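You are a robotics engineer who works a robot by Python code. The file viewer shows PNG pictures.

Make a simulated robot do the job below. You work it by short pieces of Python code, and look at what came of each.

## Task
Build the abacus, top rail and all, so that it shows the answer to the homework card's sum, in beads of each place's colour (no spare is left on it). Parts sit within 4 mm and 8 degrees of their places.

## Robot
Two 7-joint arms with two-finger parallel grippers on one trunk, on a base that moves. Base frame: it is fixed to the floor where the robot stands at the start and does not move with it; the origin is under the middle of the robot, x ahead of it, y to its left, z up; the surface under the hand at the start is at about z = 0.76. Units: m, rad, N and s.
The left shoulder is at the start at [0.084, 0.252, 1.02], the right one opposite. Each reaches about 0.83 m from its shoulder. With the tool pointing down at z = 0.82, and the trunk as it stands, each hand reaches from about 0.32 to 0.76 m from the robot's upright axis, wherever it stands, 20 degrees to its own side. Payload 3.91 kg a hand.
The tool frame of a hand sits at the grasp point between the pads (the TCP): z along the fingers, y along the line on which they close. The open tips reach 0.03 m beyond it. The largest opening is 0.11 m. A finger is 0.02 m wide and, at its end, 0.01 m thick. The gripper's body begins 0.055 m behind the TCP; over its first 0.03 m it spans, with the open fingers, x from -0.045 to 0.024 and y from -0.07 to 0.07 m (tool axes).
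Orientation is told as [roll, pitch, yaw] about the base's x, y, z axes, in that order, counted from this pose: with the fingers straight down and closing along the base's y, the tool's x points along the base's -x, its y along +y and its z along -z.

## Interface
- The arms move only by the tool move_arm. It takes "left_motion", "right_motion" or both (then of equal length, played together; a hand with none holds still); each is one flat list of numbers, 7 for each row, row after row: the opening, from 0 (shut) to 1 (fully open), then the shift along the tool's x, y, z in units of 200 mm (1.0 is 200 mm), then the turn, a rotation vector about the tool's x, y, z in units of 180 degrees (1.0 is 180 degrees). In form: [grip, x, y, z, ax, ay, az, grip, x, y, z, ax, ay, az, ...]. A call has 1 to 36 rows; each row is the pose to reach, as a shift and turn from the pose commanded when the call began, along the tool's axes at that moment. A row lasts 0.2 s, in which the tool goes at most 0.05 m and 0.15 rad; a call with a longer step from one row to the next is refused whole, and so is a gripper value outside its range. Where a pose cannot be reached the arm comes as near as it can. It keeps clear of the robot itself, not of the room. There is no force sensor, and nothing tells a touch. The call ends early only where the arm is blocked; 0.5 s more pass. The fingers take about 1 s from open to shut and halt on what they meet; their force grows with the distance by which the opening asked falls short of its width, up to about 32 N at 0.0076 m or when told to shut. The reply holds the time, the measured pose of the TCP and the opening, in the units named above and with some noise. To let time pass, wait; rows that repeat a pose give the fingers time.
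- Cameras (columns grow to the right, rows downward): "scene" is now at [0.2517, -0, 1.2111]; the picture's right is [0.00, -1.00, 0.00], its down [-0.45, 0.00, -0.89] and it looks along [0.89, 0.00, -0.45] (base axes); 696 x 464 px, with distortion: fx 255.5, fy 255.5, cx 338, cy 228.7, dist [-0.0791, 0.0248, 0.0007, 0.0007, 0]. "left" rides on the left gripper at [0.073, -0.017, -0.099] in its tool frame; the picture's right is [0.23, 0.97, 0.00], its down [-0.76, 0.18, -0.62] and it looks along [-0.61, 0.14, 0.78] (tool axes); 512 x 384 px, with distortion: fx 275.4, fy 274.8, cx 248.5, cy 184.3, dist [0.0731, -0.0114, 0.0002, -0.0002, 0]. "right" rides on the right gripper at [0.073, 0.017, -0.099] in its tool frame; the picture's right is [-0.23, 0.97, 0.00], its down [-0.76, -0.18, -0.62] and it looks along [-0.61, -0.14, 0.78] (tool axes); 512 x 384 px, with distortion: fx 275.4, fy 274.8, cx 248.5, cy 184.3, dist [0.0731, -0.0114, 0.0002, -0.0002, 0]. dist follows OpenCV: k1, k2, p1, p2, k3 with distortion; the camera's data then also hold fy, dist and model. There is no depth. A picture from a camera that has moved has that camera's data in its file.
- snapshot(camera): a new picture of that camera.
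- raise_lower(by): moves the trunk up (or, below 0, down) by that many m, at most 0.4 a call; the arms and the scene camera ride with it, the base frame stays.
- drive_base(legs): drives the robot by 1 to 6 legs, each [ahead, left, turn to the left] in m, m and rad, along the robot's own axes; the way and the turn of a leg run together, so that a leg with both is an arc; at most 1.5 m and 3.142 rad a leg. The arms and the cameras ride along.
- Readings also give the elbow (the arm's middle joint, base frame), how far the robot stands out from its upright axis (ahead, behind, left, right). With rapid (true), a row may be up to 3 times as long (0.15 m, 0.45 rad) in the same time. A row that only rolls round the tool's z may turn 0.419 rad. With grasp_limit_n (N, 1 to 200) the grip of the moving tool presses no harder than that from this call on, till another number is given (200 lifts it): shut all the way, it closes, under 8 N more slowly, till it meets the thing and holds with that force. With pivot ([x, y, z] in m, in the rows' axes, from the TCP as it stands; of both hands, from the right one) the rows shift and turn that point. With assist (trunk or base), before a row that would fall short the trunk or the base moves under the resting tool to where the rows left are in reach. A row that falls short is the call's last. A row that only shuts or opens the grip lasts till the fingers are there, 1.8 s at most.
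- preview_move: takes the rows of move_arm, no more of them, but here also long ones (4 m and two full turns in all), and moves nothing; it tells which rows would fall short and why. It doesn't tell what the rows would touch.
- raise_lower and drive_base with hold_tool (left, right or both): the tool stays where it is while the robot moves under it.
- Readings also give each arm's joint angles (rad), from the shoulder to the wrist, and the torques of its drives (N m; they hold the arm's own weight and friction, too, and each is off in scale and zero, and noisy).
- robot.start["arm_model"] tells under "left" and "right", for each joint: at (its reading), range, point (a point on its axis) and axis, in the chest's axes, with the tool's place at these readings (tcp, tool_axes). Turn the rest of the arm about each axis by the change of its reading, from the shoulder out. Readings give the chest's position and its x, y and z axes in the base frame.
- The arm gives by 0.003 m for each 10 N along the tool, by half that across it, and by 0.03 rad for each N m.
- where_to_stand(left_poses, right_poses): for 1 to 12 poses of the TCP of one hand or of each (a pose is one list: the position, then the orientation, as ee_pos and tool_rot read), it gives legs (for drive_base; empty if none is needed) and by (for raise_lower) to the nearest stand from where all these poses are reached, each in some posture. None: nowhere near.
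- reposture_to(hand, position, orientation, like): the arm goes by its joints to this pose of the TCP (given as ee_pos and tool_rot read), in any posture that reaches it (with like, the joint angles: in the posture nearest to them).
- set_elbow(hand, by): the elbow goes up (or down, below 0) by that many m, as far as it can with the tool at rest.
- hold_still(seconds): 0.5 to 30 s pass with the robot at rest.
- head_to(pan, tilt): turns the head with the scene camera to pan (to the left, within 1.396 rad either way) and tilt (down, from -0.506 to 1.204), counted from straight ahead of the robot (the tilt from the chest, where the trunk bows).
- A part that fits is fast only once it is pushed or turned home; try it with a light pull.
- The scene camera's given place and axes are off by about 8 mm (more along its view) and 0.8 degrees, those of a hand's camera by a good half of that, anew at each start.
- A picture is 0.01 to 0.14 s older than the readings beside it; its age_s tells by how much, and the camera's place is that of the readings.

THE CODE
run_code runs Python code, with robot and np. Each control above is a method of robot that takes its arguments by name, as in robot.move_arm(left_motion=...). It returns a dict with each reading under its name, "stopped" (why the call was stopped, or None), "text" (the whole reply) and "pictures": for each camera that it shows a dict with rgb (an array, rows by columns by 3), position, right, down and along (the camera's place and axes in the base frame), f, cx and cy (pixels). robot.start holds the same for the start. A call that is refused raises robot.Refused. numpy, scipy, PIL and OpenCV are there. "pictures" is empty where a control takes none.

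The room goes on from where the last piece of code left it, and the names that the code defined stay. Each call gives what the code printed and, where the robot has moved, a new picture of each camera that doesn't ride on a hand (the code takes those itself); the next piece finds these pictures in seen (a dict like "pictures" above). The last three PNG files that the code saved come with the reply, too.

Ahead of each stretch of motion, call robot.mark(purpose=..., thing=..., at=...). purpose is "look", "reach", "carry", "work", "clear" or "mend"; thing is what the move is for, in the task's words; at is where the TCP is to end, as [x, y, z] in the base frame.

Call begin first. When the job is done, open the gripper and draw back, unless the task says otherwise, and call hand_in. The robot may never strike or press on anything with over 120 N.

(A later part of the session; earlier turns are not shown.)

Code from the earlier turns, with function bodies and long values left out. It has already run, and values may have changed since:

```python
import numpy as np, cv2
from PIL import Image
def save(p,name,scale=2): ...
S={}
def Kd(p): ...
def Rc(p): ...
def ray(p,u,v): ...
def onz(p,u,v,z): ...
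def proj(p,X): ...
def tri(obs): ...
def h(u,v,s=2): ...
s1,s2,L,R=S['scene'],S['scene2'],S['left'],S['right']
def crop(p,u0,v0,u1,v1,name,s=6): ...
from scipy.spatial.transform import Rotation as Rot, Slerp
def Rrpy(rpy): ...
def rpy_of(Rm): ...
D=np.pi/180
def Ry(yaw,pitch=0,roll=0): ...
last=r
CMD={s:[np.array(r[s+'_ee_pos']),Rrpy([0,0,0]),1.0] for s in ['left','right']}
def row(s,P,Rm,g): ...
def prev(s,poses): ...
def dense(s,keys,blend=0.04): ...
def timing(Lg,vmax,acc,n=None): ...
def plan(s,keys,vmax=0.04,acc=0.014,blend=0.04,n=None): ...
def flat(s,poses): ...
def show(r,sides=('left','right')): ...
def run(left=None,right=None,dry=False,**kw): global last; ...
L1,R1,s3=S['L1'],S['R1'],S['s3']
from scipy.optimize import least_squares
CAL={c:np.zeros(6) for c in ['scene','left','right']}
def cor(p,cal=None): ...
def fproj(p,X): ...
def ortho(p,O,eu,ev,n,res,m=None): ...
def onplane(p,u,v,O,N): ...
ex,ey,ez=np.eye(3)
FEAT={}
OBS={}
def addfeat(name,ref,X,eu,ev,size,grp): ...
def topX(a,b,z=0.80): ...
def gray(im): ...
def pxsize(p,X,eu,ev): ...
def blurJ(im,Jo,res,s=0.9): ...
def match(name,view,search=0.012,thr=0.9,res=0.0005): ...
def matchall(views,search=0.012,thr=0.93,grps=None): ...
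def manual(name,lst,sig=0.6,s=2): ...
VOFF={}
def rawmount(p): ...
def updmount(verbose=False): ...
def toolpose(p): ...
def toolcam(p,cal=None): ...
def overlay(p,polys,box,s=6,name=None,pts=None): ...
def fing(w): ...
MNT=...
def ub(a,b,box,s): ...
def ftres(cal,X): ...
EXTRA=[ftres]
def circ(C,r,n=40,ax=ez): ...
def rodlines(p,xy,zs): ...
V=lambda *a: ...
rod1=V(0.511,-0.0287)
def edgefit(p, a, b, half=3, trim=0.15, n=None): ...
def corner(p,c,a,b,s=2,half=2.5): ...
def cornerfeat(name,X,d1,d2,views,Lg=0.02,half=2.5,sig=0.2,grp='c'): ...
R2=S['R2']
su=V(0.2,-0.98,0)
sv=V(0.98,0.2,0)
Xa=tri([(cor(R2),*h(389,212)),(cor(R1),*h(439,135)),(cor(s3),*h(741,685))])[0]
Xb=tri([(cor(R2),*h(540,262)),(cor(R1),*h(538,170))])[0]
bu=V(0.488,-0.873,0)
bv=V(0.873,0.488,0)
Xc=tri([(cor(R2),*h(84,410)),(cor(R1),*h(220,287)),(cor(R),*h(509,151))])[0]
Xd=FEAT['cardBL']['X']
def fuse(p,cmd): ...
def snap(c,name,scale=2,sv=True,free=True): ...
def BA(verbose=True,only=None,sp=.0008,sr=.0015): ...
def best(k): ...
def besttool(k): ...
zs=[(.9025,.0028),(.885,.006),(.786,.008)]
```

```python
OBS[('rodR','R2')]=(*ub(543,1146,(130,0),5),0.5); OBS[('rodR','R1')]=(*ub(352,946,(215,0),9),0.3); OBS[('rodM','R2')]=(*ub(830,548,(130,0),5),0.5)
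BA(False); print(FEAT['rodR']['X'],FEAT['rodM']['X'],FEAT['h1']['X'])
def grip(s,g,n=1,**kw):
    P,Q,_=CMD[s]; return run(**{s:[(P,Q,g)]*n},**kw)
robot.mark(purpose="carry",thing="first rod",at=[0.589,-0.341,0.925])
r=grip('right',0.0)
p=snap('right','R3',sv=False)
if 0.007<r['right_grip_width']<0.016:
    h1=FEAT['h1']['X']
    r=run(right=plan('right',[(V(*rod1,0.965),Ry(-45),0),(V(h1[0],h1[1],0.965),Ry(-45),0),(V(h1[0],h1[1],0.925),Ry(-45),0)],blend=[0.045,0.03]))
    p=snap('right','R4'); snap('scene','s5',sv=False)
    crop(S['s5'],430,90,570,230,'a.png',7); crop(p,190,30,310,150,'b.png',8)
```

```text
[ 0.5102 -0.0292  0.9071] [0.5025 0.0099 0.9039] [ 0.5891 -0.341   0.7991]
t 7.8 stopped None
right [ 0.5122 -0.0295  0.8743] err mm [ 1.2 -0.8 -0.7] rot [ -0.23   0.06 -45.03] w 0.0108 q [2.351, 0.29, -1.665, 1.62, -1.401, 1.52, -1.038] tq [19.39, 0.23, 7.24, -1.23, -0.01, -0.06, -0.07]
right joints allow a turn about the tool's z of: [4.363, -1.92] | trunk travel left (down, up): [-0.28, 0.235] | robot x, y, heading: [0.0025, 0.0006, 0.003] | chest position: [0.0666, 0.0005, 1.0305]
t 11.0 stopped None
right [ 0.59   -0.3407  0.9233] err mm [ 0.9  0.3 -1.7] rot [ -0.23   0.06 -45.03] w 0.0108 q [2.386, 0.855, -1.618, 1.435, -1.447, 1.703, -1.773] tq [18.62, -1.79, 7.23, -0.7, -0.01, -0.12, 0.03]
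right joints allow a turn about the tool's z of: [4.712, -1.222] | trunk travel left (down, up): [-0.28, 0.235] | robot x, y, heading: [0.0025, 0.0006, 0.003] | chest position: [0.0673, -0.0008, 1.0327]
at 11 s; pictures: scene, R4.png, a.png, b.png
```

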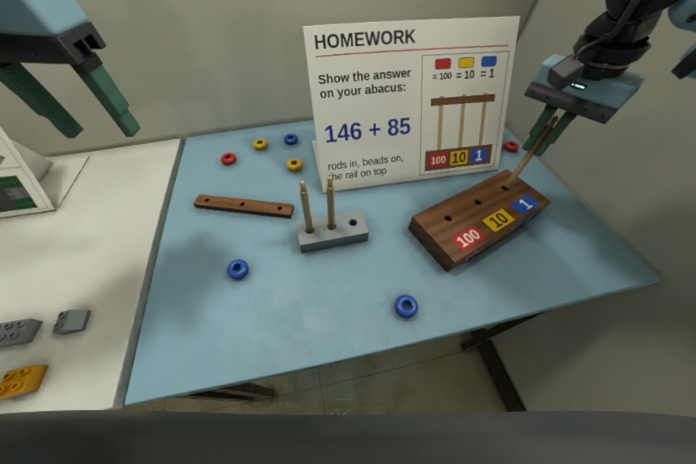

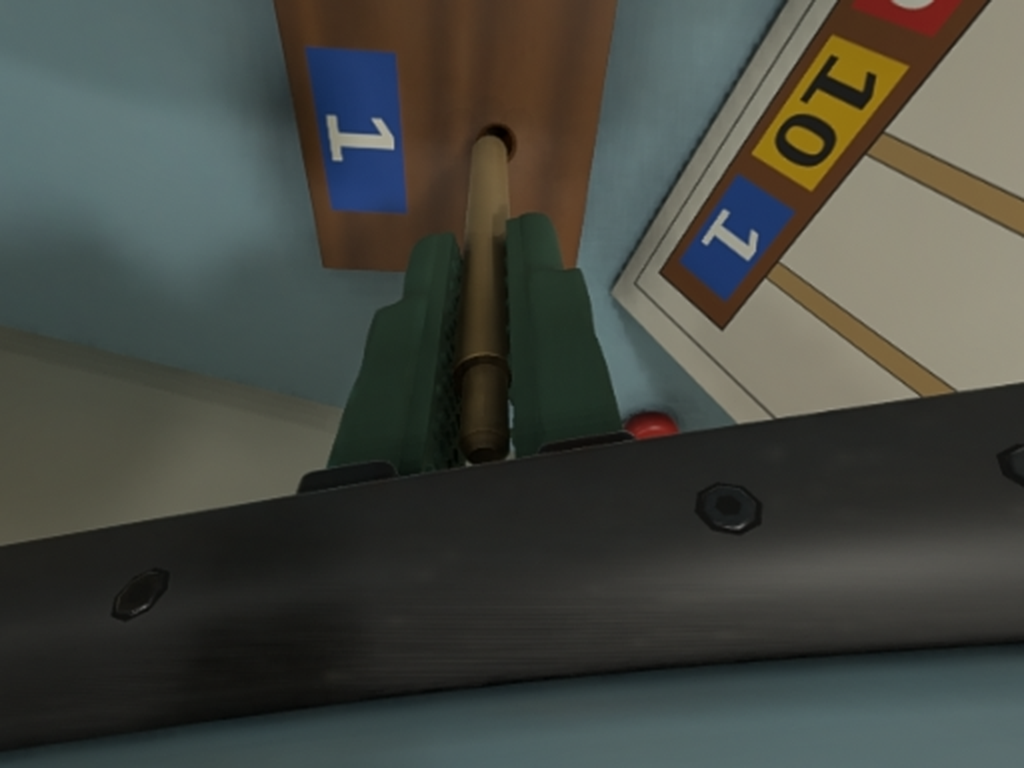

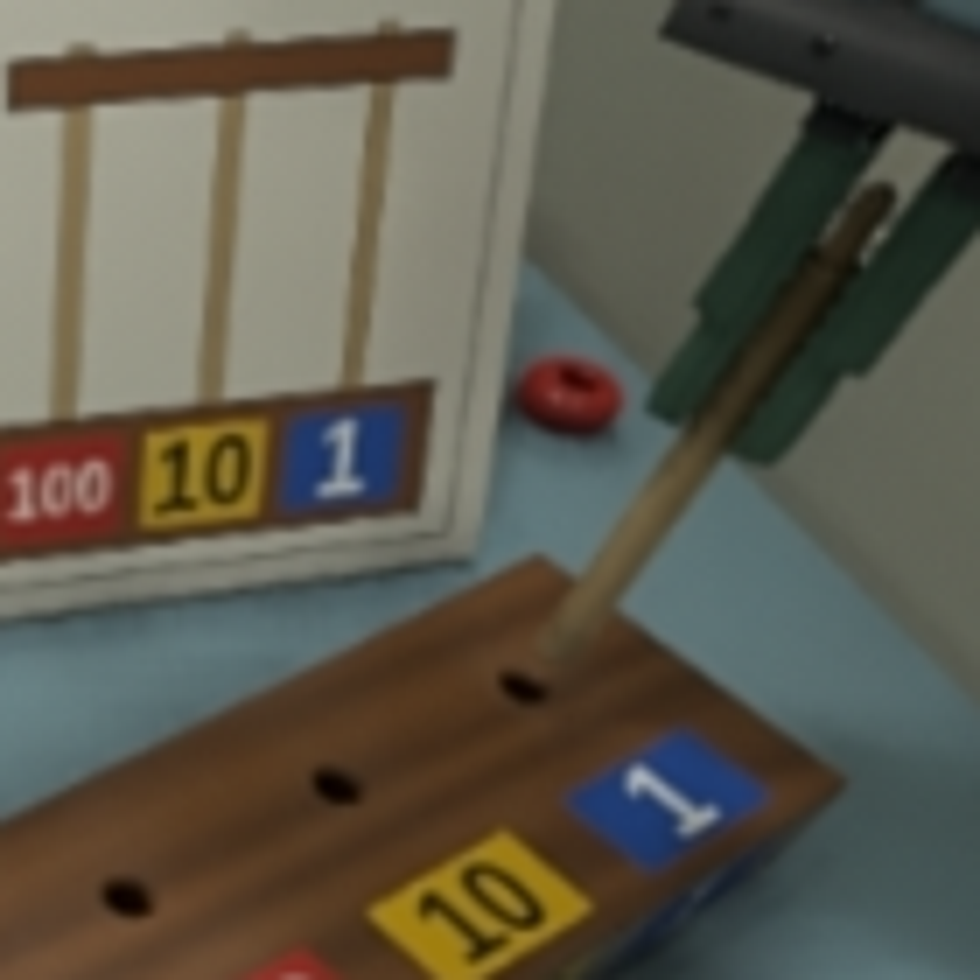

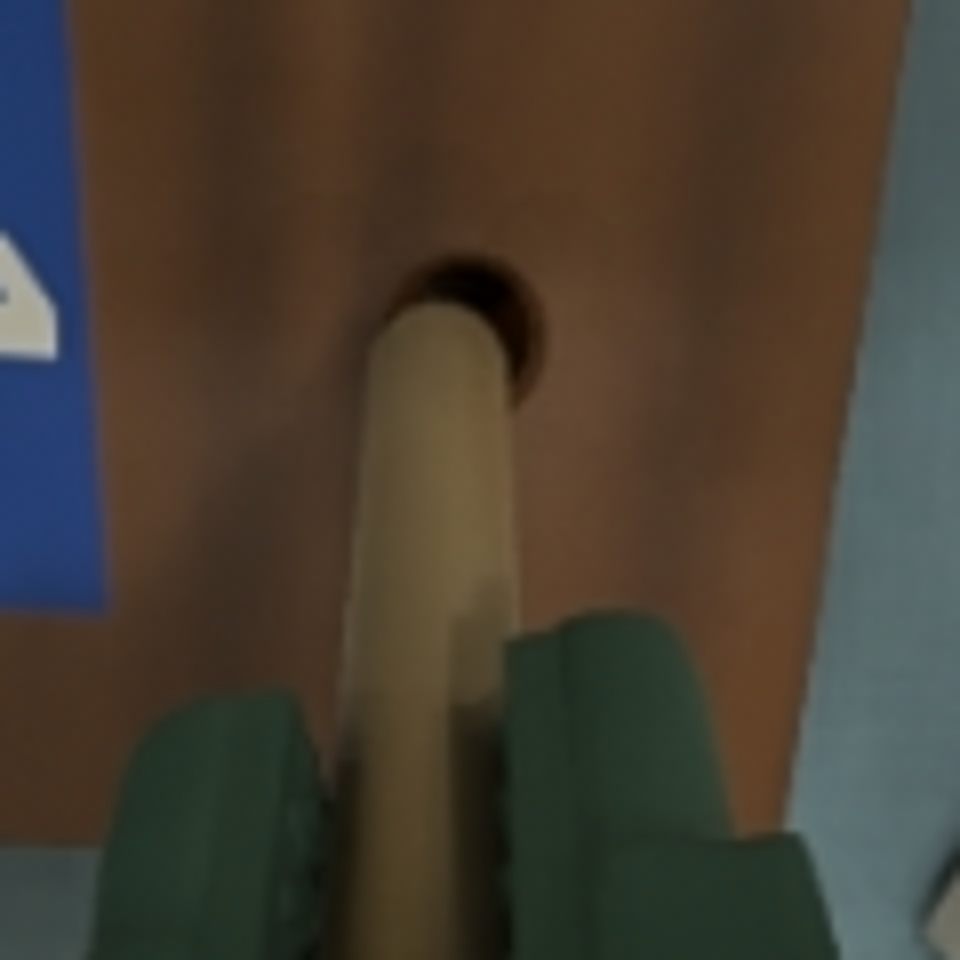

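```python
R4=S['R4']
matchall(['R4','s5'],search=0.005,thr=0.94)
OBS.pop(('h1','R4'),None)
for i,(c,a,b) in enumerate([((306,47),(396,52),(331,210)),((396,52),(306,47),(407,212)),((407,212),(396,52),(331,210)),((331,210),(306,47),(407,212))]):
    X=onz(cor(R4),*h(*c),0.799); d1=onz(cor(R4),*h(*a),0.799)-X; d2=onz(cor(R4),*h(*b),0.799)-X
    cornerfeat('lab1_%d'%i,X,d1/np.linalg.norm(d1),d2/np.linalg.norm(d2),['R4','right','s3','s5'] if i!=3 else ['R4','s3','s5'],Lg=0.028,half=2,sig=0.25,grp='base')
BA(only=['h100','h10','h1'])
from scipy.ndimage import map_coordinates
def edgepts(p,uv,nrm,half=2.5,pol=0,wts=None,blur=0.5):
    im=cv2.GaussianBlur(p['rgb'].astype(np.float32),(0,0),blur); ss=np.arange(-half,half+.01,.1)
    G=uv[:,None,:]+ss[None,:,None]*nrm[:,None,:]
    I=np.stack([map_coordinates(im[...,c],[G[...,1],G[...,0]],order=3,mode='nearest') for c in range(3)],-1); g=np.gradient(I,axis=1)
    g=np.linalg.norm(g,axis=2) if pol==0 else pol*(g@(np.ones(3) if wts is None else np.array(wts,float)))
    j=g.argmax(1); ok=(j>0)&(j<len(ss)-1); return G[np.arange(len(uv)),j][ok],g.max(1)[ok]
def fitcirc(p,C,r,a0,a1,half=2.5,pol=0,fixr=False,it=2,wts=None):
    # angles in degrees, measured in the picture (0 = right, 90 = up)
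    C=np.array(C,float)
    for _ in range(it):
        uv=fproj(p,circ(C,r,90)[:-1]); c=fproj(p,C)[0]; d=uv-c; an=np.degrees(np.arctan2(-d[:,1],d[:,0])); m=((an-a0)%360)<=((a1-a0)%360 or 360)
        t=np.roll(uv,-1,0)-np.roll(uv,1,0); n=np.c_[t[:,1],-t[:,0]]; n/=np.linalg.norm(n,axis=1)[:,None]; n*=np.sign((n*d).sum(1))[:,None]
        e,g=edgepts(p,uv[m],n[m],half,pol,wts); W=np.array([onz(p,*x,C[2]) for x in e])[:,:2]
        sol=least_squares(lambda x:(np.linalg.norm(W-x[:2],axis=1)-(r if fixr else x[2]))*1e3,np.r_[C[:2],r],loss='soft_l1',f_scale=0.2)
        C[:2]=sol.x[:2]; r=r if fixr else sol.x[2]; half=min(half,1.5)
    return C,r,np.sqrt((sol.fun**2).mean()),e
p=best('R4'); h1=FEAT['h1']['X']
for pol,r0 in [(1,.0062),(1,.0075)]:
    C,rr,rms,e=fitcirc(p,h1,r0,-35,150,half=1.5,pol=pol); print('hole',C,rr,rms)
P,Q=besttool('R4'); print(P,rpy_of(Q)/D)
for zb in [0.105,0.11,0.113]:
    C2,r2,rms,e2=fitcirc(p,onz(p,*ub(438,365,(190,30),8),P[2]-zb),.0058,10,170,half=2,pol=-1); print('rod end',zb,C2,r2,rms,Q.T@(C2-P))
overlay(p,[(fproj(p,circ(h1,.00625)),(0,255,0)),(fproj(p,circ(h1,.0075)),(0,255,0)),(fproj(p,circ(C2,r2)),(255,0,0))],(225,50,270,95),20,'a.png',pts=[(x,(255,255,0)) for x in e]+[(x,(0,255,255)) for x in e2]);
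```

```text
scene [2.9 4.3 4.3] [ 0.01 -0.14  0.15] +- [1.  1.1 0.9] [0.14 0.11 0.1 ]
left [ 2.  -2.4  3.4] [-0.21 -0.16 -0.31] +- [0.6 0.7 1.1] [0.19 0.17 0.14]
right [ 1.3  3.3 13.9] [-0.18  0.25  0.17] +- [0.4 0.4 0.6] [0.13 0.14 0.12]
L1 6 rms 0.25 off [ 0.2  0.5 -0.1] [-0.04  0.01 -0.02] []
R1 17 rms 0.14 off [-0.2 -0.5  0.1] [0.02 0.02 0.  ] []
R2 9 rms 0.21 off [ 0.2 -0.1  0. ] [-0.02 -0.01 -0.02] []
R4 7 rms 0.11 off [-0.4  0.5 -0.6] [-0.02 -0.03 -0.02] []
left 14 rms 0.22 off [-0.  -0.3 -0. ] [ 0.02 -0.01 -0.  ] []
right 16 rms 0.07 off [-0.2 -0.1  0.5] [0.02 0.01 0.03] []
s3 37 rms 0.19 off [0.1 0.1 0. ] [-0.   -0.    0.01] []
s4 33 rms 0.15 off [-0.1 -0.2 -0.2] [-0.01 -0.01 -0.01] []
s5 37 rms 0.11 off [-0.1 -0.2 -0.2] [-0.   -0.02 -0.01] []
scene 30 rms 0.05 off [0.  0.2 0.3] [0.   0.02 0.01] []
scene2 31 rms 0.05 off [0.  0.2 0.1] [0.01 0.   0.01] []
h100 [ 0.5115 -0.2019  0.7986] [0.7 0.6 1. ]
h10 [ 0.5505 -0.2714  0.7986] [0.8 0.7 1. ]
h1 [ 0.5893 -0.3408  0.7986] [0.9 0.9 1. ]
hole [ 0.5901 -0.3412  0.7986] 0.006759886194032704 0.34071635268856865
hole [ 0.5913 -0.3405  0.7986] 0.006636402315221511 0.22961948220832698
[ 0.5891 -0.3413  0.9247] [ -0.1887   0.0339 -45.056 ]
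rod end 0.105 [ 0.5871 -0.3398  0.8197] 0.005989742753246877 0.08391267259526419 [0.0023 0.     0.105 ]
rod end 0.11 [ 0.5879 -0.3412  0.8147] 0.006151800861581434 0.08530867293648808 [ 0.0008 -0.0004  0.11  ]
rod end 0.113 [ 0.5884 -0.342   0.8117] 0.006245139087894165 0.08712243716652855 [-0.0002 -0.0006  0.113 ]
at 11 s; pictures: a.png
```

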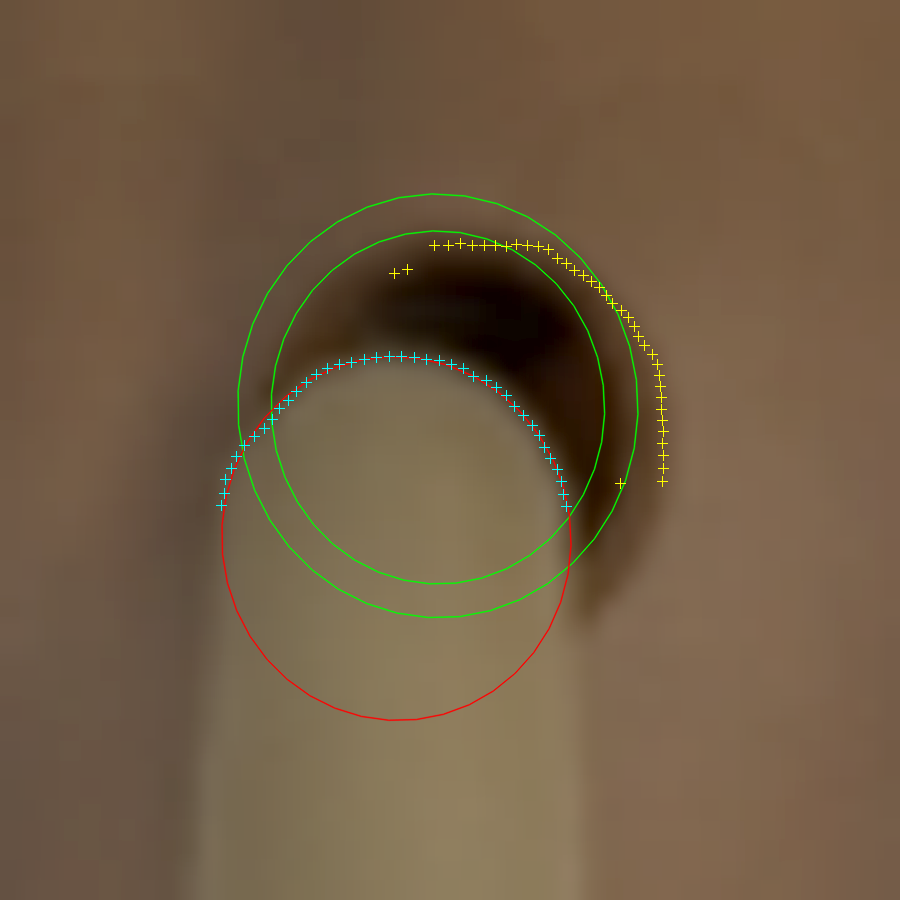

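```python
hc=onz(p,*ub(459,446,(225,50),20),h1[2]); print('hole by rim',hc)
lab=np.array([FEAT['lab1_%d'%i]['X'] for i in range(4)]); print(lab,lab.mean(0))
# dark centroids of the holes in the oblique pictures
def darkc(k,X,rad=0.011):
    q=best(k); im,_=ortho(q,X,-ey,-ex,61,0.0004); g=gray(im); a=(np.arange(61)-30)*.0004; Aa,Bb=np.meshgrid(a,a); rr=np.hypot(Aa,Bb)
    bg=np.median(g[(rr>.0095)&(rr<.012)]); w=np.clip((bg*0.85-g)/bg,0,0.35)*(rr<rad)
    return X-ey*(w*Aa).sum()/w.sum()-ex*(w*Bb).sum()/w.sum()
for nme in ['h100','h10','h1']:
    print(nme,[(k,darkc(k,FEAT[nme]['X'])[:2]) for k in ['right','s3','s4','s5']])
q=best('s5')
pl=[]
for zb,col in [(0.102,(255,0,0)),(0.107,(0,255,0)),(0.112,(0,128,255))]:
    C2=fitcirc(p,onz(p,*ub(438,365,(190,30),8),P[2]-zb),.0058,10,170,half=2,pol=-1)[0]; pl.append((fproj(q,circ(C2,.006)),col))
pl.append((fproj(q,circ(hc,.0075)),(255,255,0)))
overlay(S['s5'],pl,(495,165,530,200),26,'a.png')
for zs_ in [-0.012,-0.014,-0.016]:
    Cs=fitcirc(p,onz(p,*h(483,379),P[2]-zs_),.006,-20,200,half=2)
    print(zs_,Q.T@(Cs[0]-P),Cs[1],Cs[2])
overlay(p,[(fproj(p,circ(Cs[0],Cs[1])),(255,0,0))],(210,160,275,240),12,'b.png');
```

```text
hole by rim [ 0.5906 -0.3414  0.7986]
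[[ 0.52   -0.3493  0.7986]
 [ 0.5465 -0.3342  0.7986]
 [ 0.5742 -0.3835  0.7987]
 [ 0.5478 -0.3987  0.7987]] [ 0.5471 -0.3664  0.7986]
h100 [('right', array([ 0.5117, -0.202 ])), ('s3', array([ 0.5118, -0.2019])), ('s4', array([ 0.5115, -0.2019])), ('s5', array([ 0.5118, -0.202 ]))]
h10 [('right', array([ 0.5508, -0.2717])), ('s3', array([ 0.5507, -0.2713])), ('s4', array([ 0.5506, -0.2716])), ('s5', array([ 0.5506, -0.2714]))]
h1 [('right', array([ 0.5897, -0.3412])), ('s3', array([ 0.5893, -0.3409])), ('s4', array([ 0.5892, -0.3409])), ('s5', array([ 0.5887, -0.3409]))]
-0.012 [-0.0008 -0.0012 -0.012 ] 0.005422177710122917 0.1952127174426545
-0.014 [-0.0002 -0.0007 -0.014 ] 0.0061430616412506845 0.2047594141849232
-0.016 [ 0.0014 -0.0002 -0.016 ] 0.006010564612994821 0.20693816478091745
at 11 s; pictures: a.png, b.png
```

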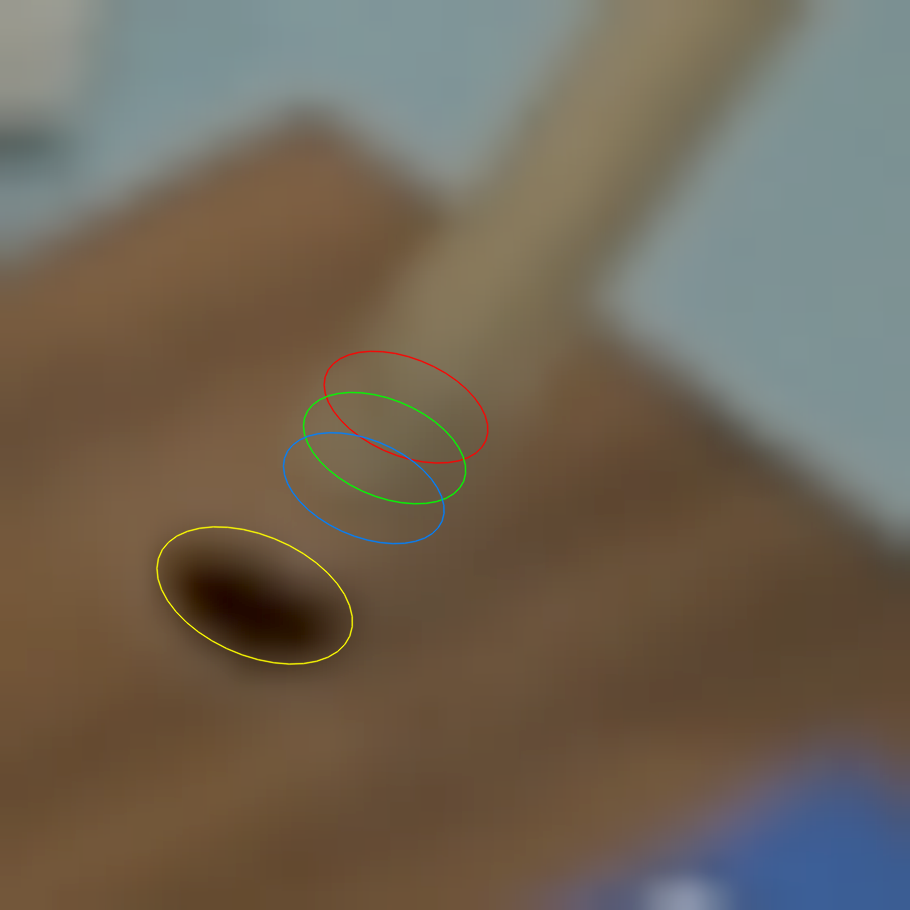

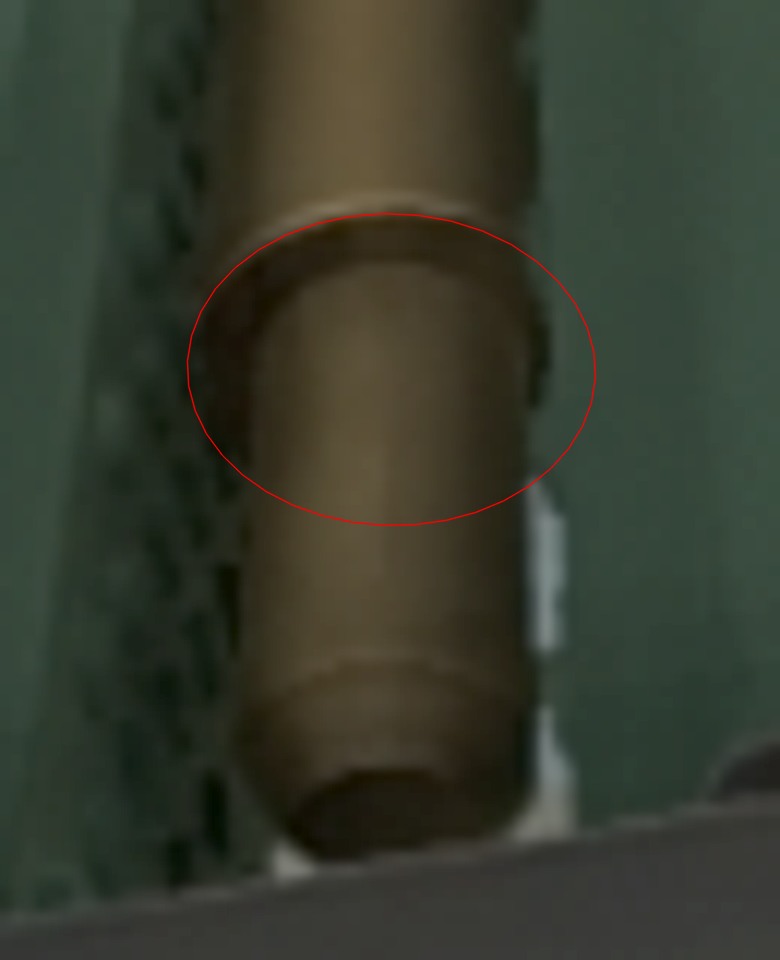

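```python
HC={'1':V(0.5906,-0.3416,0.7986)}
bu=V(0.4893,-0.8721,0); HC['10']=HC['1']-0.08*bu; HC['100']=HC['1']-0.16*bu; print(HC)
T=CMD['right'][0]+V(0.0028,-0.0007,-0.013)
robot.mark(purpose="carry",thing="first rod",at=T.tolist())
r=run(right=plan('right',[(T,Ry(-45),0)],vmax=0.01,acc=0.006))
p=snap('right','R5',sv=False)
def regview(k,grps=('base','card'),search=0.004):
    # pose of one hand picture from the known features; the features stay fixed
    matchall([k],search=search,thr=0.94,grps=grps)
    for n in ['h1','h10','h100']: OBS.pop((n,k),None)
    p=S[k]; ob=[(FEAT[n]['X'],OBS[(n,v)]) for (n,v) in OBS if v==k]
    X=np.array([o[0] for o in ob]); U=np.array([o[1] for o in ob]); sg=np.r_[[.0008]*3,[.0015]*3]
    sol=least_squares(lambda x:np.r_[((fproj(cor(p,{p['cam']:CAL[p['cam']]+x}),X)-U[:,:2])/U[:,2:]).ravel(),x/sg],np.zeros(6),x_scale=1e-3,loss='soft_l1',f_scale=2)
    VOFF[k]=sol.x; print(k,'n',len(ob),'off',np.round(sol.x[:3]*1e3,1),np.round(sol.x[3:]/D,2),'rms',np.round(np.sqrt((sol.fun[:-6]**2).mean()),2))
for i,(d1,d2) in enumerate([(bv,bu),(-bv,bu),(-bv,-bu),(bv,-bu)]): cornerfeat('lab1_%d'%i,FEAT['lab1_%d'%i]['X'],d1,d2,['R5'],Lg=0.028,half=2.5,sig=0.25)
regview('R5'); p=best('R5'); P,Q=besttool('R5')
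C2,r2,rms,e2=fitcirc(p,P+Q@V(.0012,-.0003,.1085),.006,10,170,half=2,pol=-1); print(P,C2,r2,Q.T@(C2-P),'to hole mm',np.round((HC['1']-C2)*1e3,1))
overlay(p,[(fproj(p,circ(HC['1'],.0078)),(0,255,0)),(fproj(p,circ(C2,r2)),(255,0,0))],(225,50,270,95),20,'a.png');
```

```text
{'1': array([ 0.5906, -0.3416,  0.7986]), '10': array([ 0.5515, -0.2718,  0.7986]), '100': array([ 0.5123, -0.2021,  0.7986])}
t 11.8 stopped None
right [ 0.5926 -0.3426  0.9127] err mm [ 0.7 -0.9  0.7] rot [ -0.23   0.06 -45.03] w 0.0108 q [2.363, 0.855, -1.623, 1.428, -1.459, 1.681, -1.78] tq [18.4, -3.37, 7.14, -1.12, 0.02, -0.1, -0.08]
right joints allow a turn about the tool's z of: [4.712, -1.222] | trunk travel left (down, up): [-0.28, 0.235] | robot x, y, heading: [0.0025, 0.0006, 0.003] | chest position: [0.0672, -0.0008, 1.0327]
R5 n 6 off [-0.2  0.1  0.2] [-0.02 -0.07  0.03] rms 0.62
[ 0.592  -0.3425  0.9121] [ 0.5906 -0.3419  0.8036] 0.006078473854658064 [ 0.0013 -0.0003  0.1085] to hole mm [ 0.   0.3 -5. ]
at 12 s; pictures: scene, a.png
```

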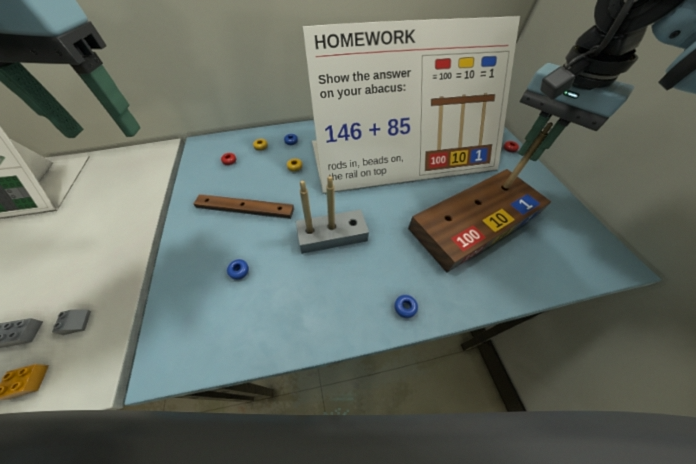

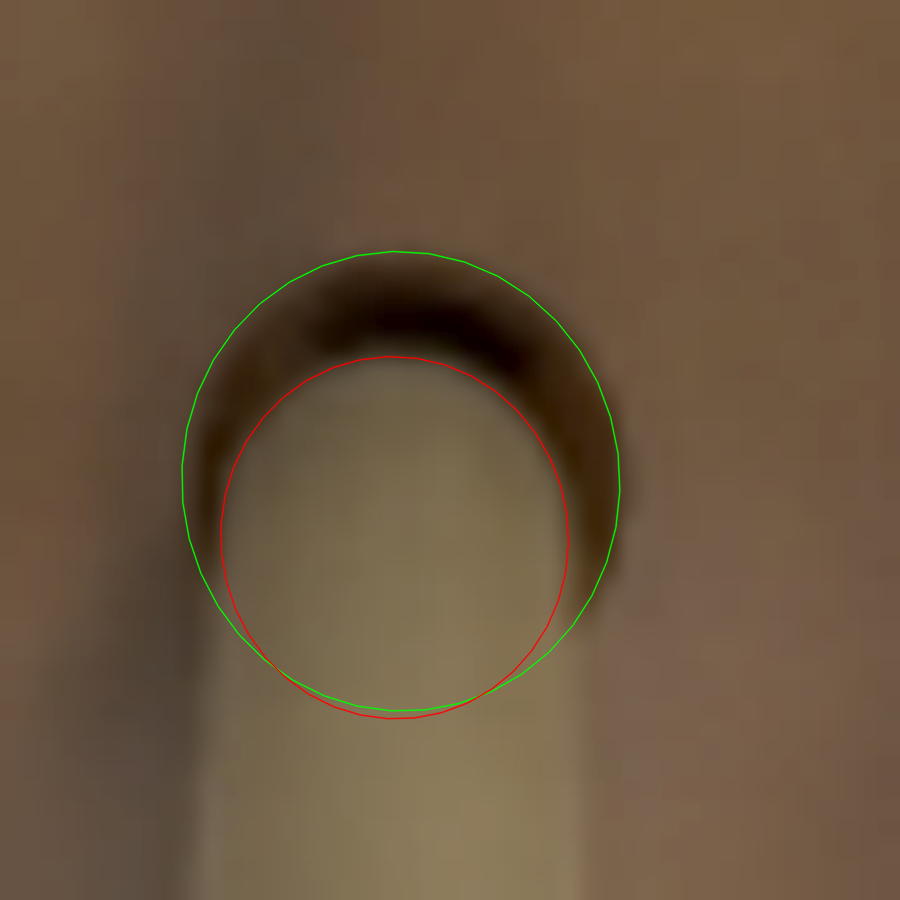

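```python
T=CMD['right'][0]+V(0.0001,0.0003,-0.026)
robot.mark(purpose="work",thing="first rod",at=T.tolist())
r=run(right=plan('right',[(T,Ry(-45),0)],vmax=0.006,acc=0.004))
def insp(k):
    p=snap('right',k,sv=False,free=False); p['sp']=.003
    for i,(d1,d2) in enumerate([(bv,bu),(-bv,bu),(-bv,-bu),(bv,-bu)]):
        try: cornerfeat('lab1_%d'%i,FEAT['lab1_%d'%i]['X'],d1,d2,[k],Lg=0.028,half=3,sig=0.25)
        except Exception as e: pass
    regview(k); P,Q=besttool(k); print('tool',P,rpy_of(Q)/D,'short mm',np.round((P-CMD['right'][0])*1e3,1)); return p
p=insp('R6'); 
Image.fromarray(np.hstack([overlay(S[k],[],(200,50,290,250),5) for k in ['R5','R6']])).save('a.png')
```

```text
t 13.3 stopped None
right [ 0.5914 -0.3411  0.8863] err mm [-0.6  0.3  0.3] rot [ -0.11   0.06 -45.03] w 0.0108 q [2.318, 0.862, -1.63, 1.445, -1.484, 1.635, -1.775] tq [18.72, -0.92, 6.81, -0.99, -0.02, -0.06, 0.0]
right joints allow a turn about the tool's z of: [4.712, -1.222] | trunk travel left (down, up): [-0.28, 0.235] | robot x, y, heading: [0.0025, 0.0006, 0.003] | chest position: [0.0672, -0.0008, 1.0327]
R6 n 6 off [0.2 0.8 0.3] [-0.04 -0.04  0.  ] rms 0.72
tool [ 0.5923 -0.3421  0.8856] [ -0.1693   0.0394 -45.1062] short mm [ 0.4 -0.7 -0.4]
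at 13 s; pictures: scene, a.png
```

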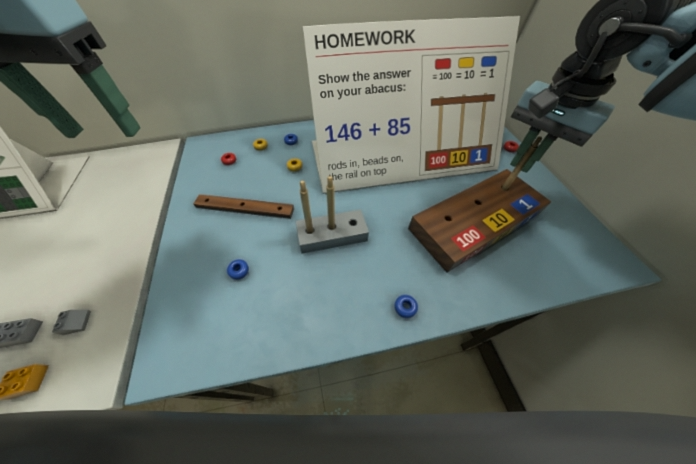

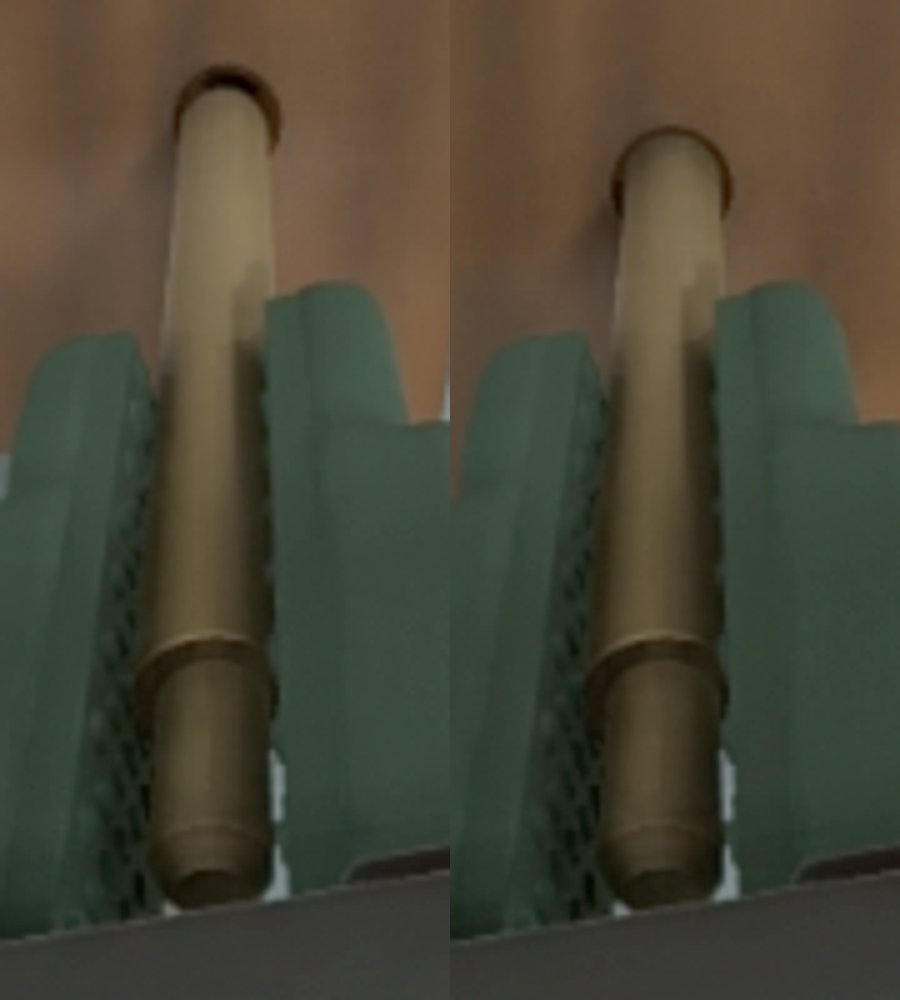

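```python
T=CMD['right'][0]+V(0,0,-0.012)
robot.mark(purpose="work",thing="first rod",at=T.tolist())
r=run(right=plan('right',[(T,Ry(-45),0)],vmax=0.005,acc=0.004))
p=insp('R7'); 
Image.fromarray(np.hstack([overlay(S[k],[],(200,50,290,250),5) for k in ['R6','R7']])).save('a.png')
```

```text
t 14.3 stopped None
right [ 0.593  -0.3426  0.8769] err mm [ 1.  -1.2  2.9] rot [ -0.11  -0.06 -45.03] w 0.0108 q [2.328, 0.864, -1.669, 1.449, -1.475, 1.606, -1.773] tq [13.44, -2.17, 5.12, -0.75, -0.08, -0.54, 0.0]
right joints allow a turn about the tool's z of: [4.712, -1.222] | trunk travel left (down, up): [-0.28, 0.235] | robot x, y, heading: [0.0025, 0.0006, 0.003] | chest position: [0.0655, 0.001, 1.0312]
R7 n 6 off [-0.5  0.6 -1.4] [-0.02 -0.09 -0.02] rms 0.76
tool [ 0.592  -0.3422  0.8782] [ -0.145   -0.0112 -45.1098] short mm [ 0.  -0.8  4.2]
at 14 s; pictures: scene, a.png
```

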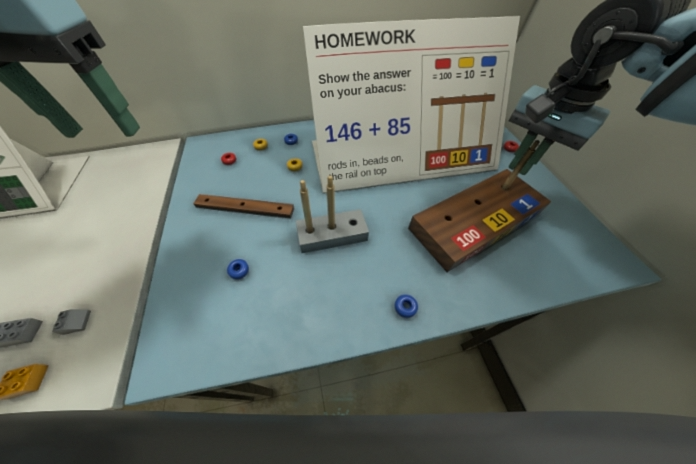

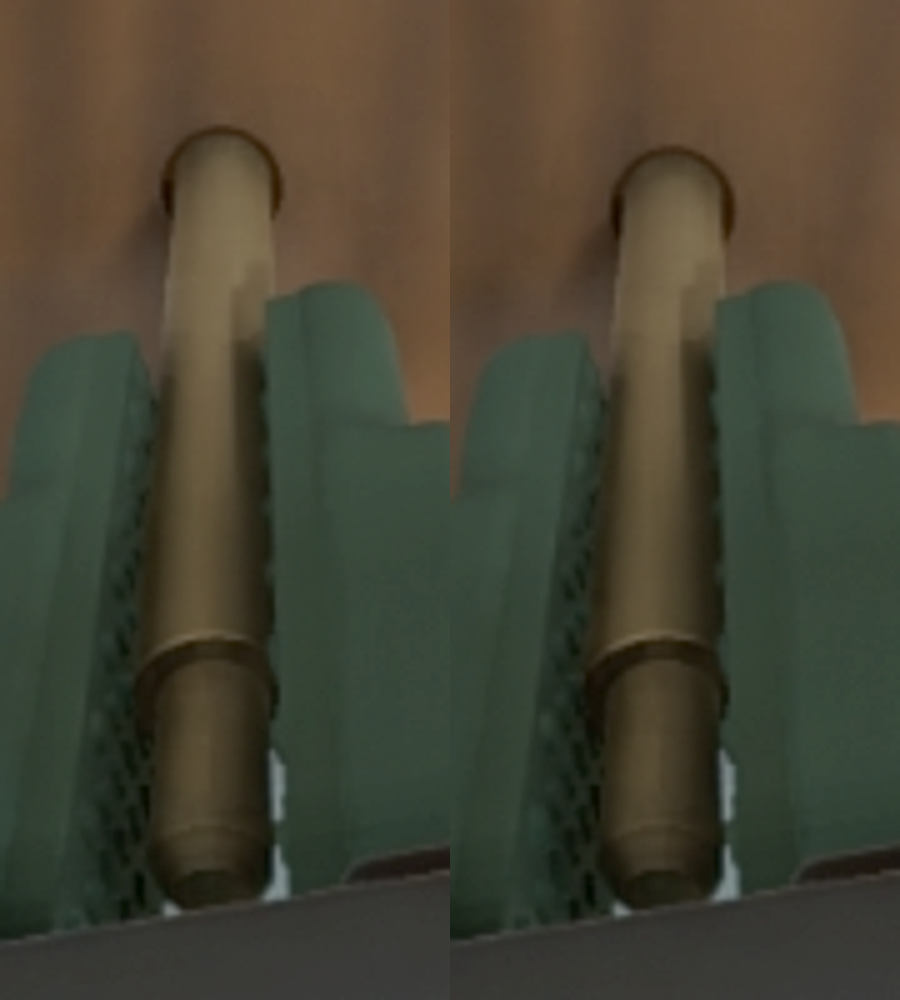

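```python
T=CMD['right'][0].copy(); T[2]=0.8695
robot.mark(purpose="work",thing="first rod",at=T.tolist())
r=run(right=plan('right',[(T,Ry(-45),0)],vmax=0.004,acc=0.004))
p=insp('R8')
T=T.copy(); T[2]=0.8805
robot.mark(purpose="work",thing="first rod",at=T.tolist())
r=run(right=plan('right',[(T,Ry(-45),0)],vmax=0.005,acc=0.004))
p=insp('R9')
Image.fromarray(np.hstack([overlay(S[k],[],(200,50,290,250),5) for k in ['R7','R8','R9']])).save('a.png')
for k in ['R6','R7','R8','R9']: print(k,[np.round(OBS[('lab1_%d'%i,k)][:2],2) for i in range(4)])
```

```text
t 15.1 stopped None
right [ 0.5929 -0.3424  0.8769] err mm [ 0.9 -1.   7.4] rot [  0.    -0.06 -45.03] w 0.0108 q [2.327, 0.864, -1.667, 1.45, -1.477, 1.604, -1.773] tq [9.52, -2.66, 3.1, -0.38, 0.07, -0.83, 0.02]
right joints allow a turn about the tool's z of: [4.712, -1.222] | trunk travel left (down, up): [-0.28, 0.235] | robot x, y, heading: [0.0025, 0.0006, 0.003] | chest position: [0.0651, 0.0012, 1.0312]
R8 n 6 off [-0.5  0.6 -1.3] [-0.03 -0.09 -0.01] rms 0.71
tool [ 0.5919 -0.3421  0.8781] [ -0.0704  -0.0809 -45.1198] short mm [-0.  -0.6  8.6]
t 16.3 stopped None
right [ 0.5927 -0.3408  0.8788] err mm [ 0.7  0.6 -1.7] rot [ -0.17   0.06 -45.03] w 0.0108 q [2.328, 0.864, -1.663, 1.449, -1.473, 1.611, -1.773] tq [18.97, -1.79, 7.52, -1.06, 0.11, 0.07, -0.02]
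right joints allow a turn about the tool's z of: [4.712, -1.222] | trunk travel left (down, up): [-0.28, 0.235] | robot x, y, heading: [0.0025, 0.0006, 0.003] | chest position: [0.0675, 0.0001, 1.032]
R9 n 6 off [-0.1  1.  -0.1] [-0.03 -0.06 -0.02] rms 0.68
tool [ 0.5922 -0.342   0.8795] [ -0.2331   0.0669 -45.1016] short mm [ 0.2 -0.6 -1. ]
R6 [array([128.01,  30.04]), array([183.2 ,  34.02]), array([192.44, 125.84]), array([148.51, 124.01])]
R7 [array([124.07,  33.3 ]), array([181.12,  36.73]), array([191.24, 130.84]), array([145.69, 128.99])]
R8 [array([123.66,  33.51]), array([180.88,  37.04]), array([191.15, 130.99]), array([145.48, 129.19])]
R9 [array([125.02,  32.85]), array([181.52,  36.5 ]), array([191.42, 130.03]), array([146.16, 128.26])]
at 16 s; pictures: scene, a.png
```

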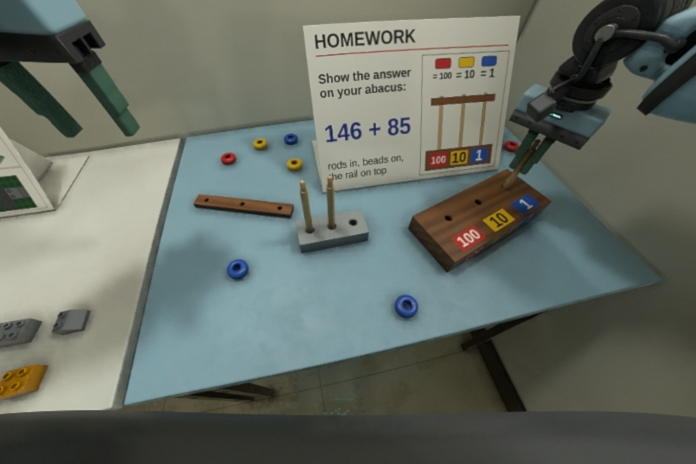

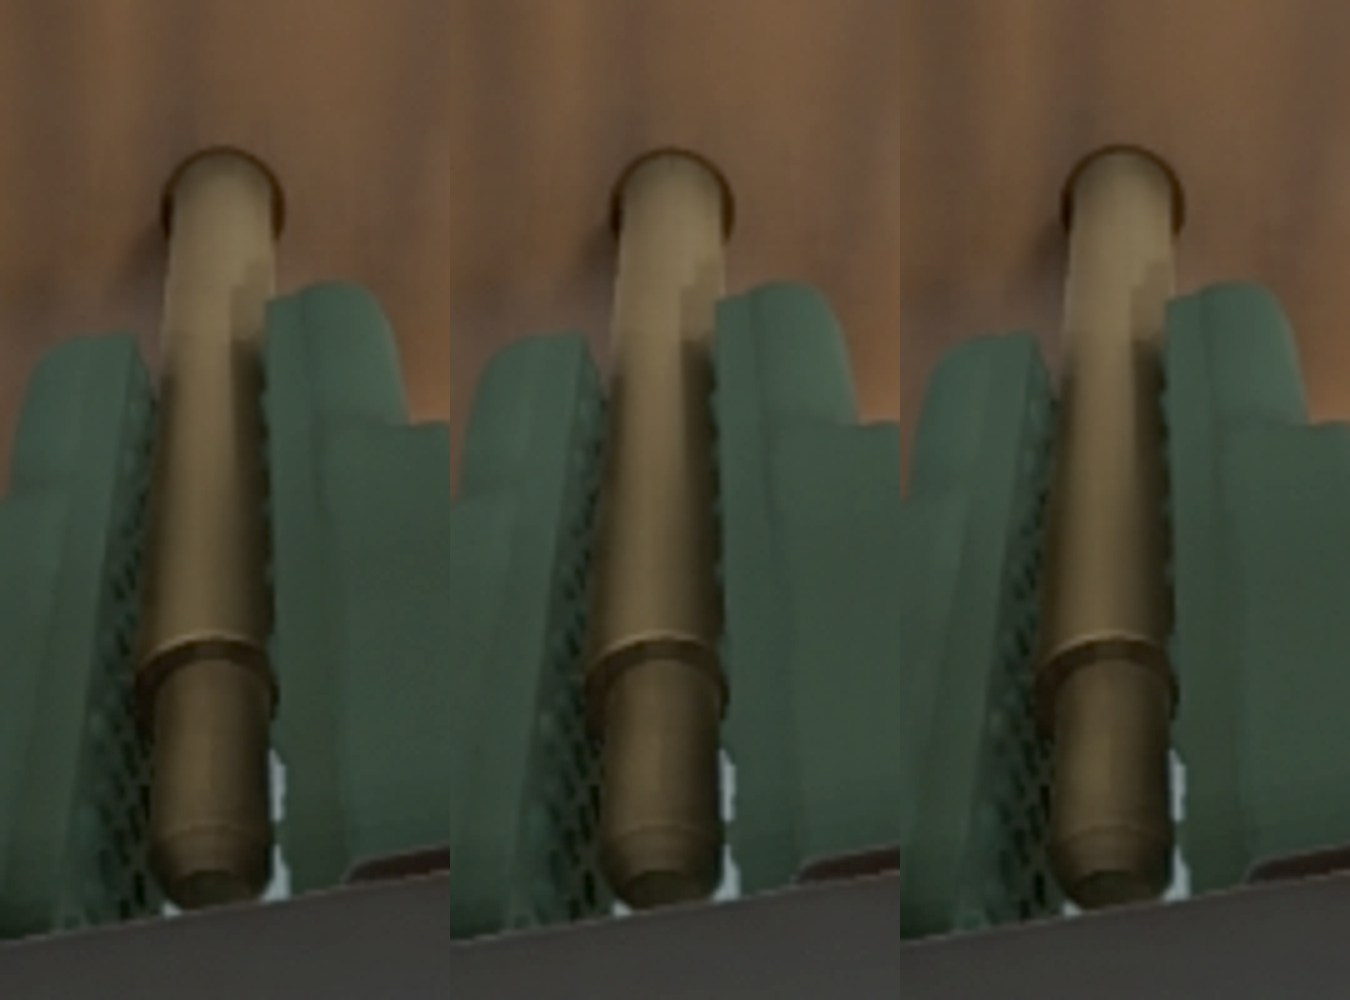

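```python
T=CMD['right'][0].copy(); T[2]=0.860
robot.mark(purpose="work",thing="first rod",at=T.tolist())
r=run(right=plan('right',[(T,Ry(-45),0)],vmax=0.005,acc=0.004))
p=insp('R10')
Image.fromarray(np.hstack([overlay(S[k],[],(200,50,290,250),5) for k in ['R8','R10']])).save('a.png')
for k in ['R8','R10']: print(k,[np.round(OBS[('lab1_%d'%i,k)][:2],2) for i in range(4)])
```

```text
t 17.7 stopped None
right [ 0.5915 -0.3409  0.8754] err mm [-0.5  0.5 15.4] rot [ -0.11  -0.23 -44.98] w 0.0106 q [2.314, 0.862, -1.66, 1.45, -1.485, 1.602, -1.772] tq [3.56, -3.73, 0.2, 0.41, 0.37, -1.57, 0.05]
right joints allow a turn about the tool's z of: [4.712, -1.222] | trunk travel left (down, up): [-0.28, 0.235] | robot x, y, heading: [0.0025, 0.0006, 0.003] | chest position: [0.0648, 0.0001, 1.0323]
R10 n 6 off [-0.2  0.1 -0.4] [-0.03 -0.06 -0.01] rms 0.73
tool [ 0.5915 -0.3414  0.8749] [ -0.1039  -0.2478 -45.1282] short mm [-0.5  0.  14.9]
R8 [array([123.66,  33.51]), array([180.88,  37.04]), array([191.15, 130.99]), array([145.48, 129.19])]
R10 [array([121.81,  35.76]), array([180.21,  39.99]), array([190.61, 134.06]), array([144.56, 132.18])]
at 18 s; pictures: scene, a.png
```

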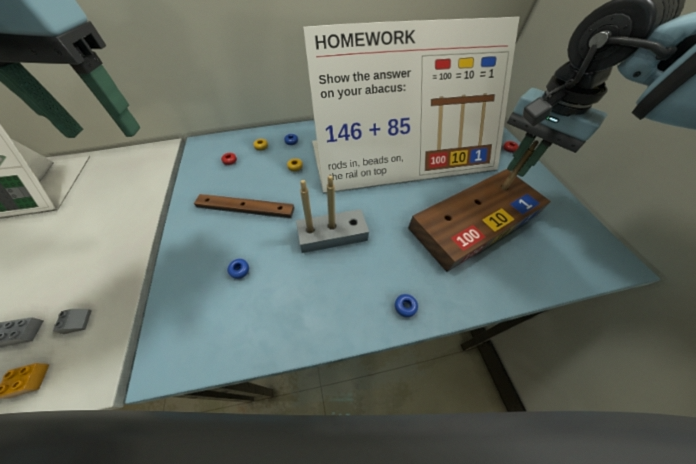

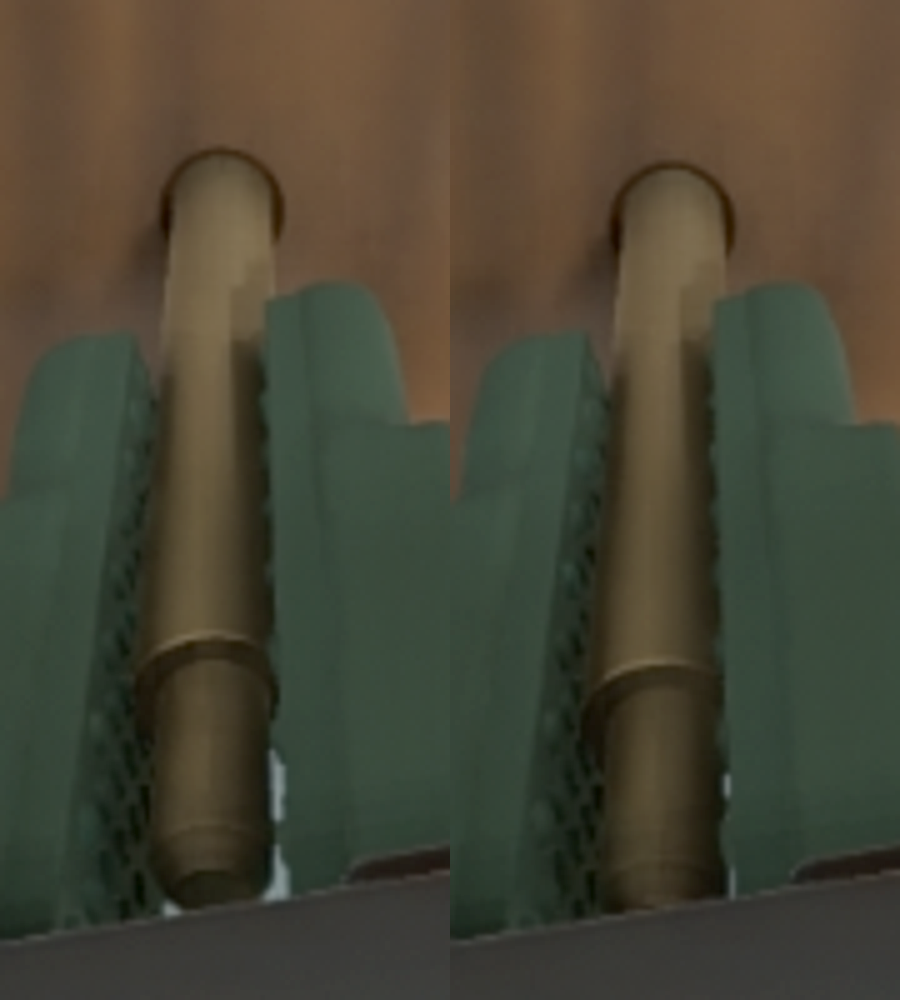

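```python
T=CMD['right'][0].copy(); T[2]=0.878
robot.mark(purpose="work",thing="first rod",at=T.tolist())
r=run(right=plan('right',[(T,Ry(-45),0)],vmax=0.007,acc=0.005))
p=insp('R11')
Image.fromarray(np.hstack([overlay(S[k],[],(200,50,290,250),5) for k in ['R10','R11']])).save('a.png')
for k in ['R10','R11']: print(k,[np.round(OBS[('lab1_%d'%i,k)][:2],2) for i in range(4)])
```

```text
t 18.8 stopped None
right [ 0.5923 -0.3408  0.876 ] err mm [ 0.3  0.6 -2. ] rot [ -0.17   0.06 -44.98] w 0.0108 q [2.32, 0.866, -1.653, 1.452, -1.48, 1.613, -1.772] tq [18.54, -2.17, 6.93, -0.83, 0.04, 0.05, -0.03]
right joints allow a turn about the tool's z of: [4.712, -1.222] | trunk travel left (down, up): [-0.28, 0.235] | robot x, y, heading: [0.0025, 0.0006, 0.003] | chest position: [0.0678, 0.0007, 1.0319]
R11 n 6 off [-0.2  0.6 -1.1] [-0.03 -0.07 -0.02] rms 0.69
tool [ 0.5918 -0.3416  0.8773] [ -0.2192   0.0598 -45.1004] short mm [-0.2 -0.2 -0.7]
R10 [array([121.81,  35.76]), array([180.21,  39.99]), array([190.61, 134.06]), array([144.56, 132.18])]
R11 [array([124.01,  35.  ]), array([181.23,  38.66]), array([191.3 , 132.27]), array([145.53, 130.3 ])]
at 19 s; pictures: scene, a.png
```

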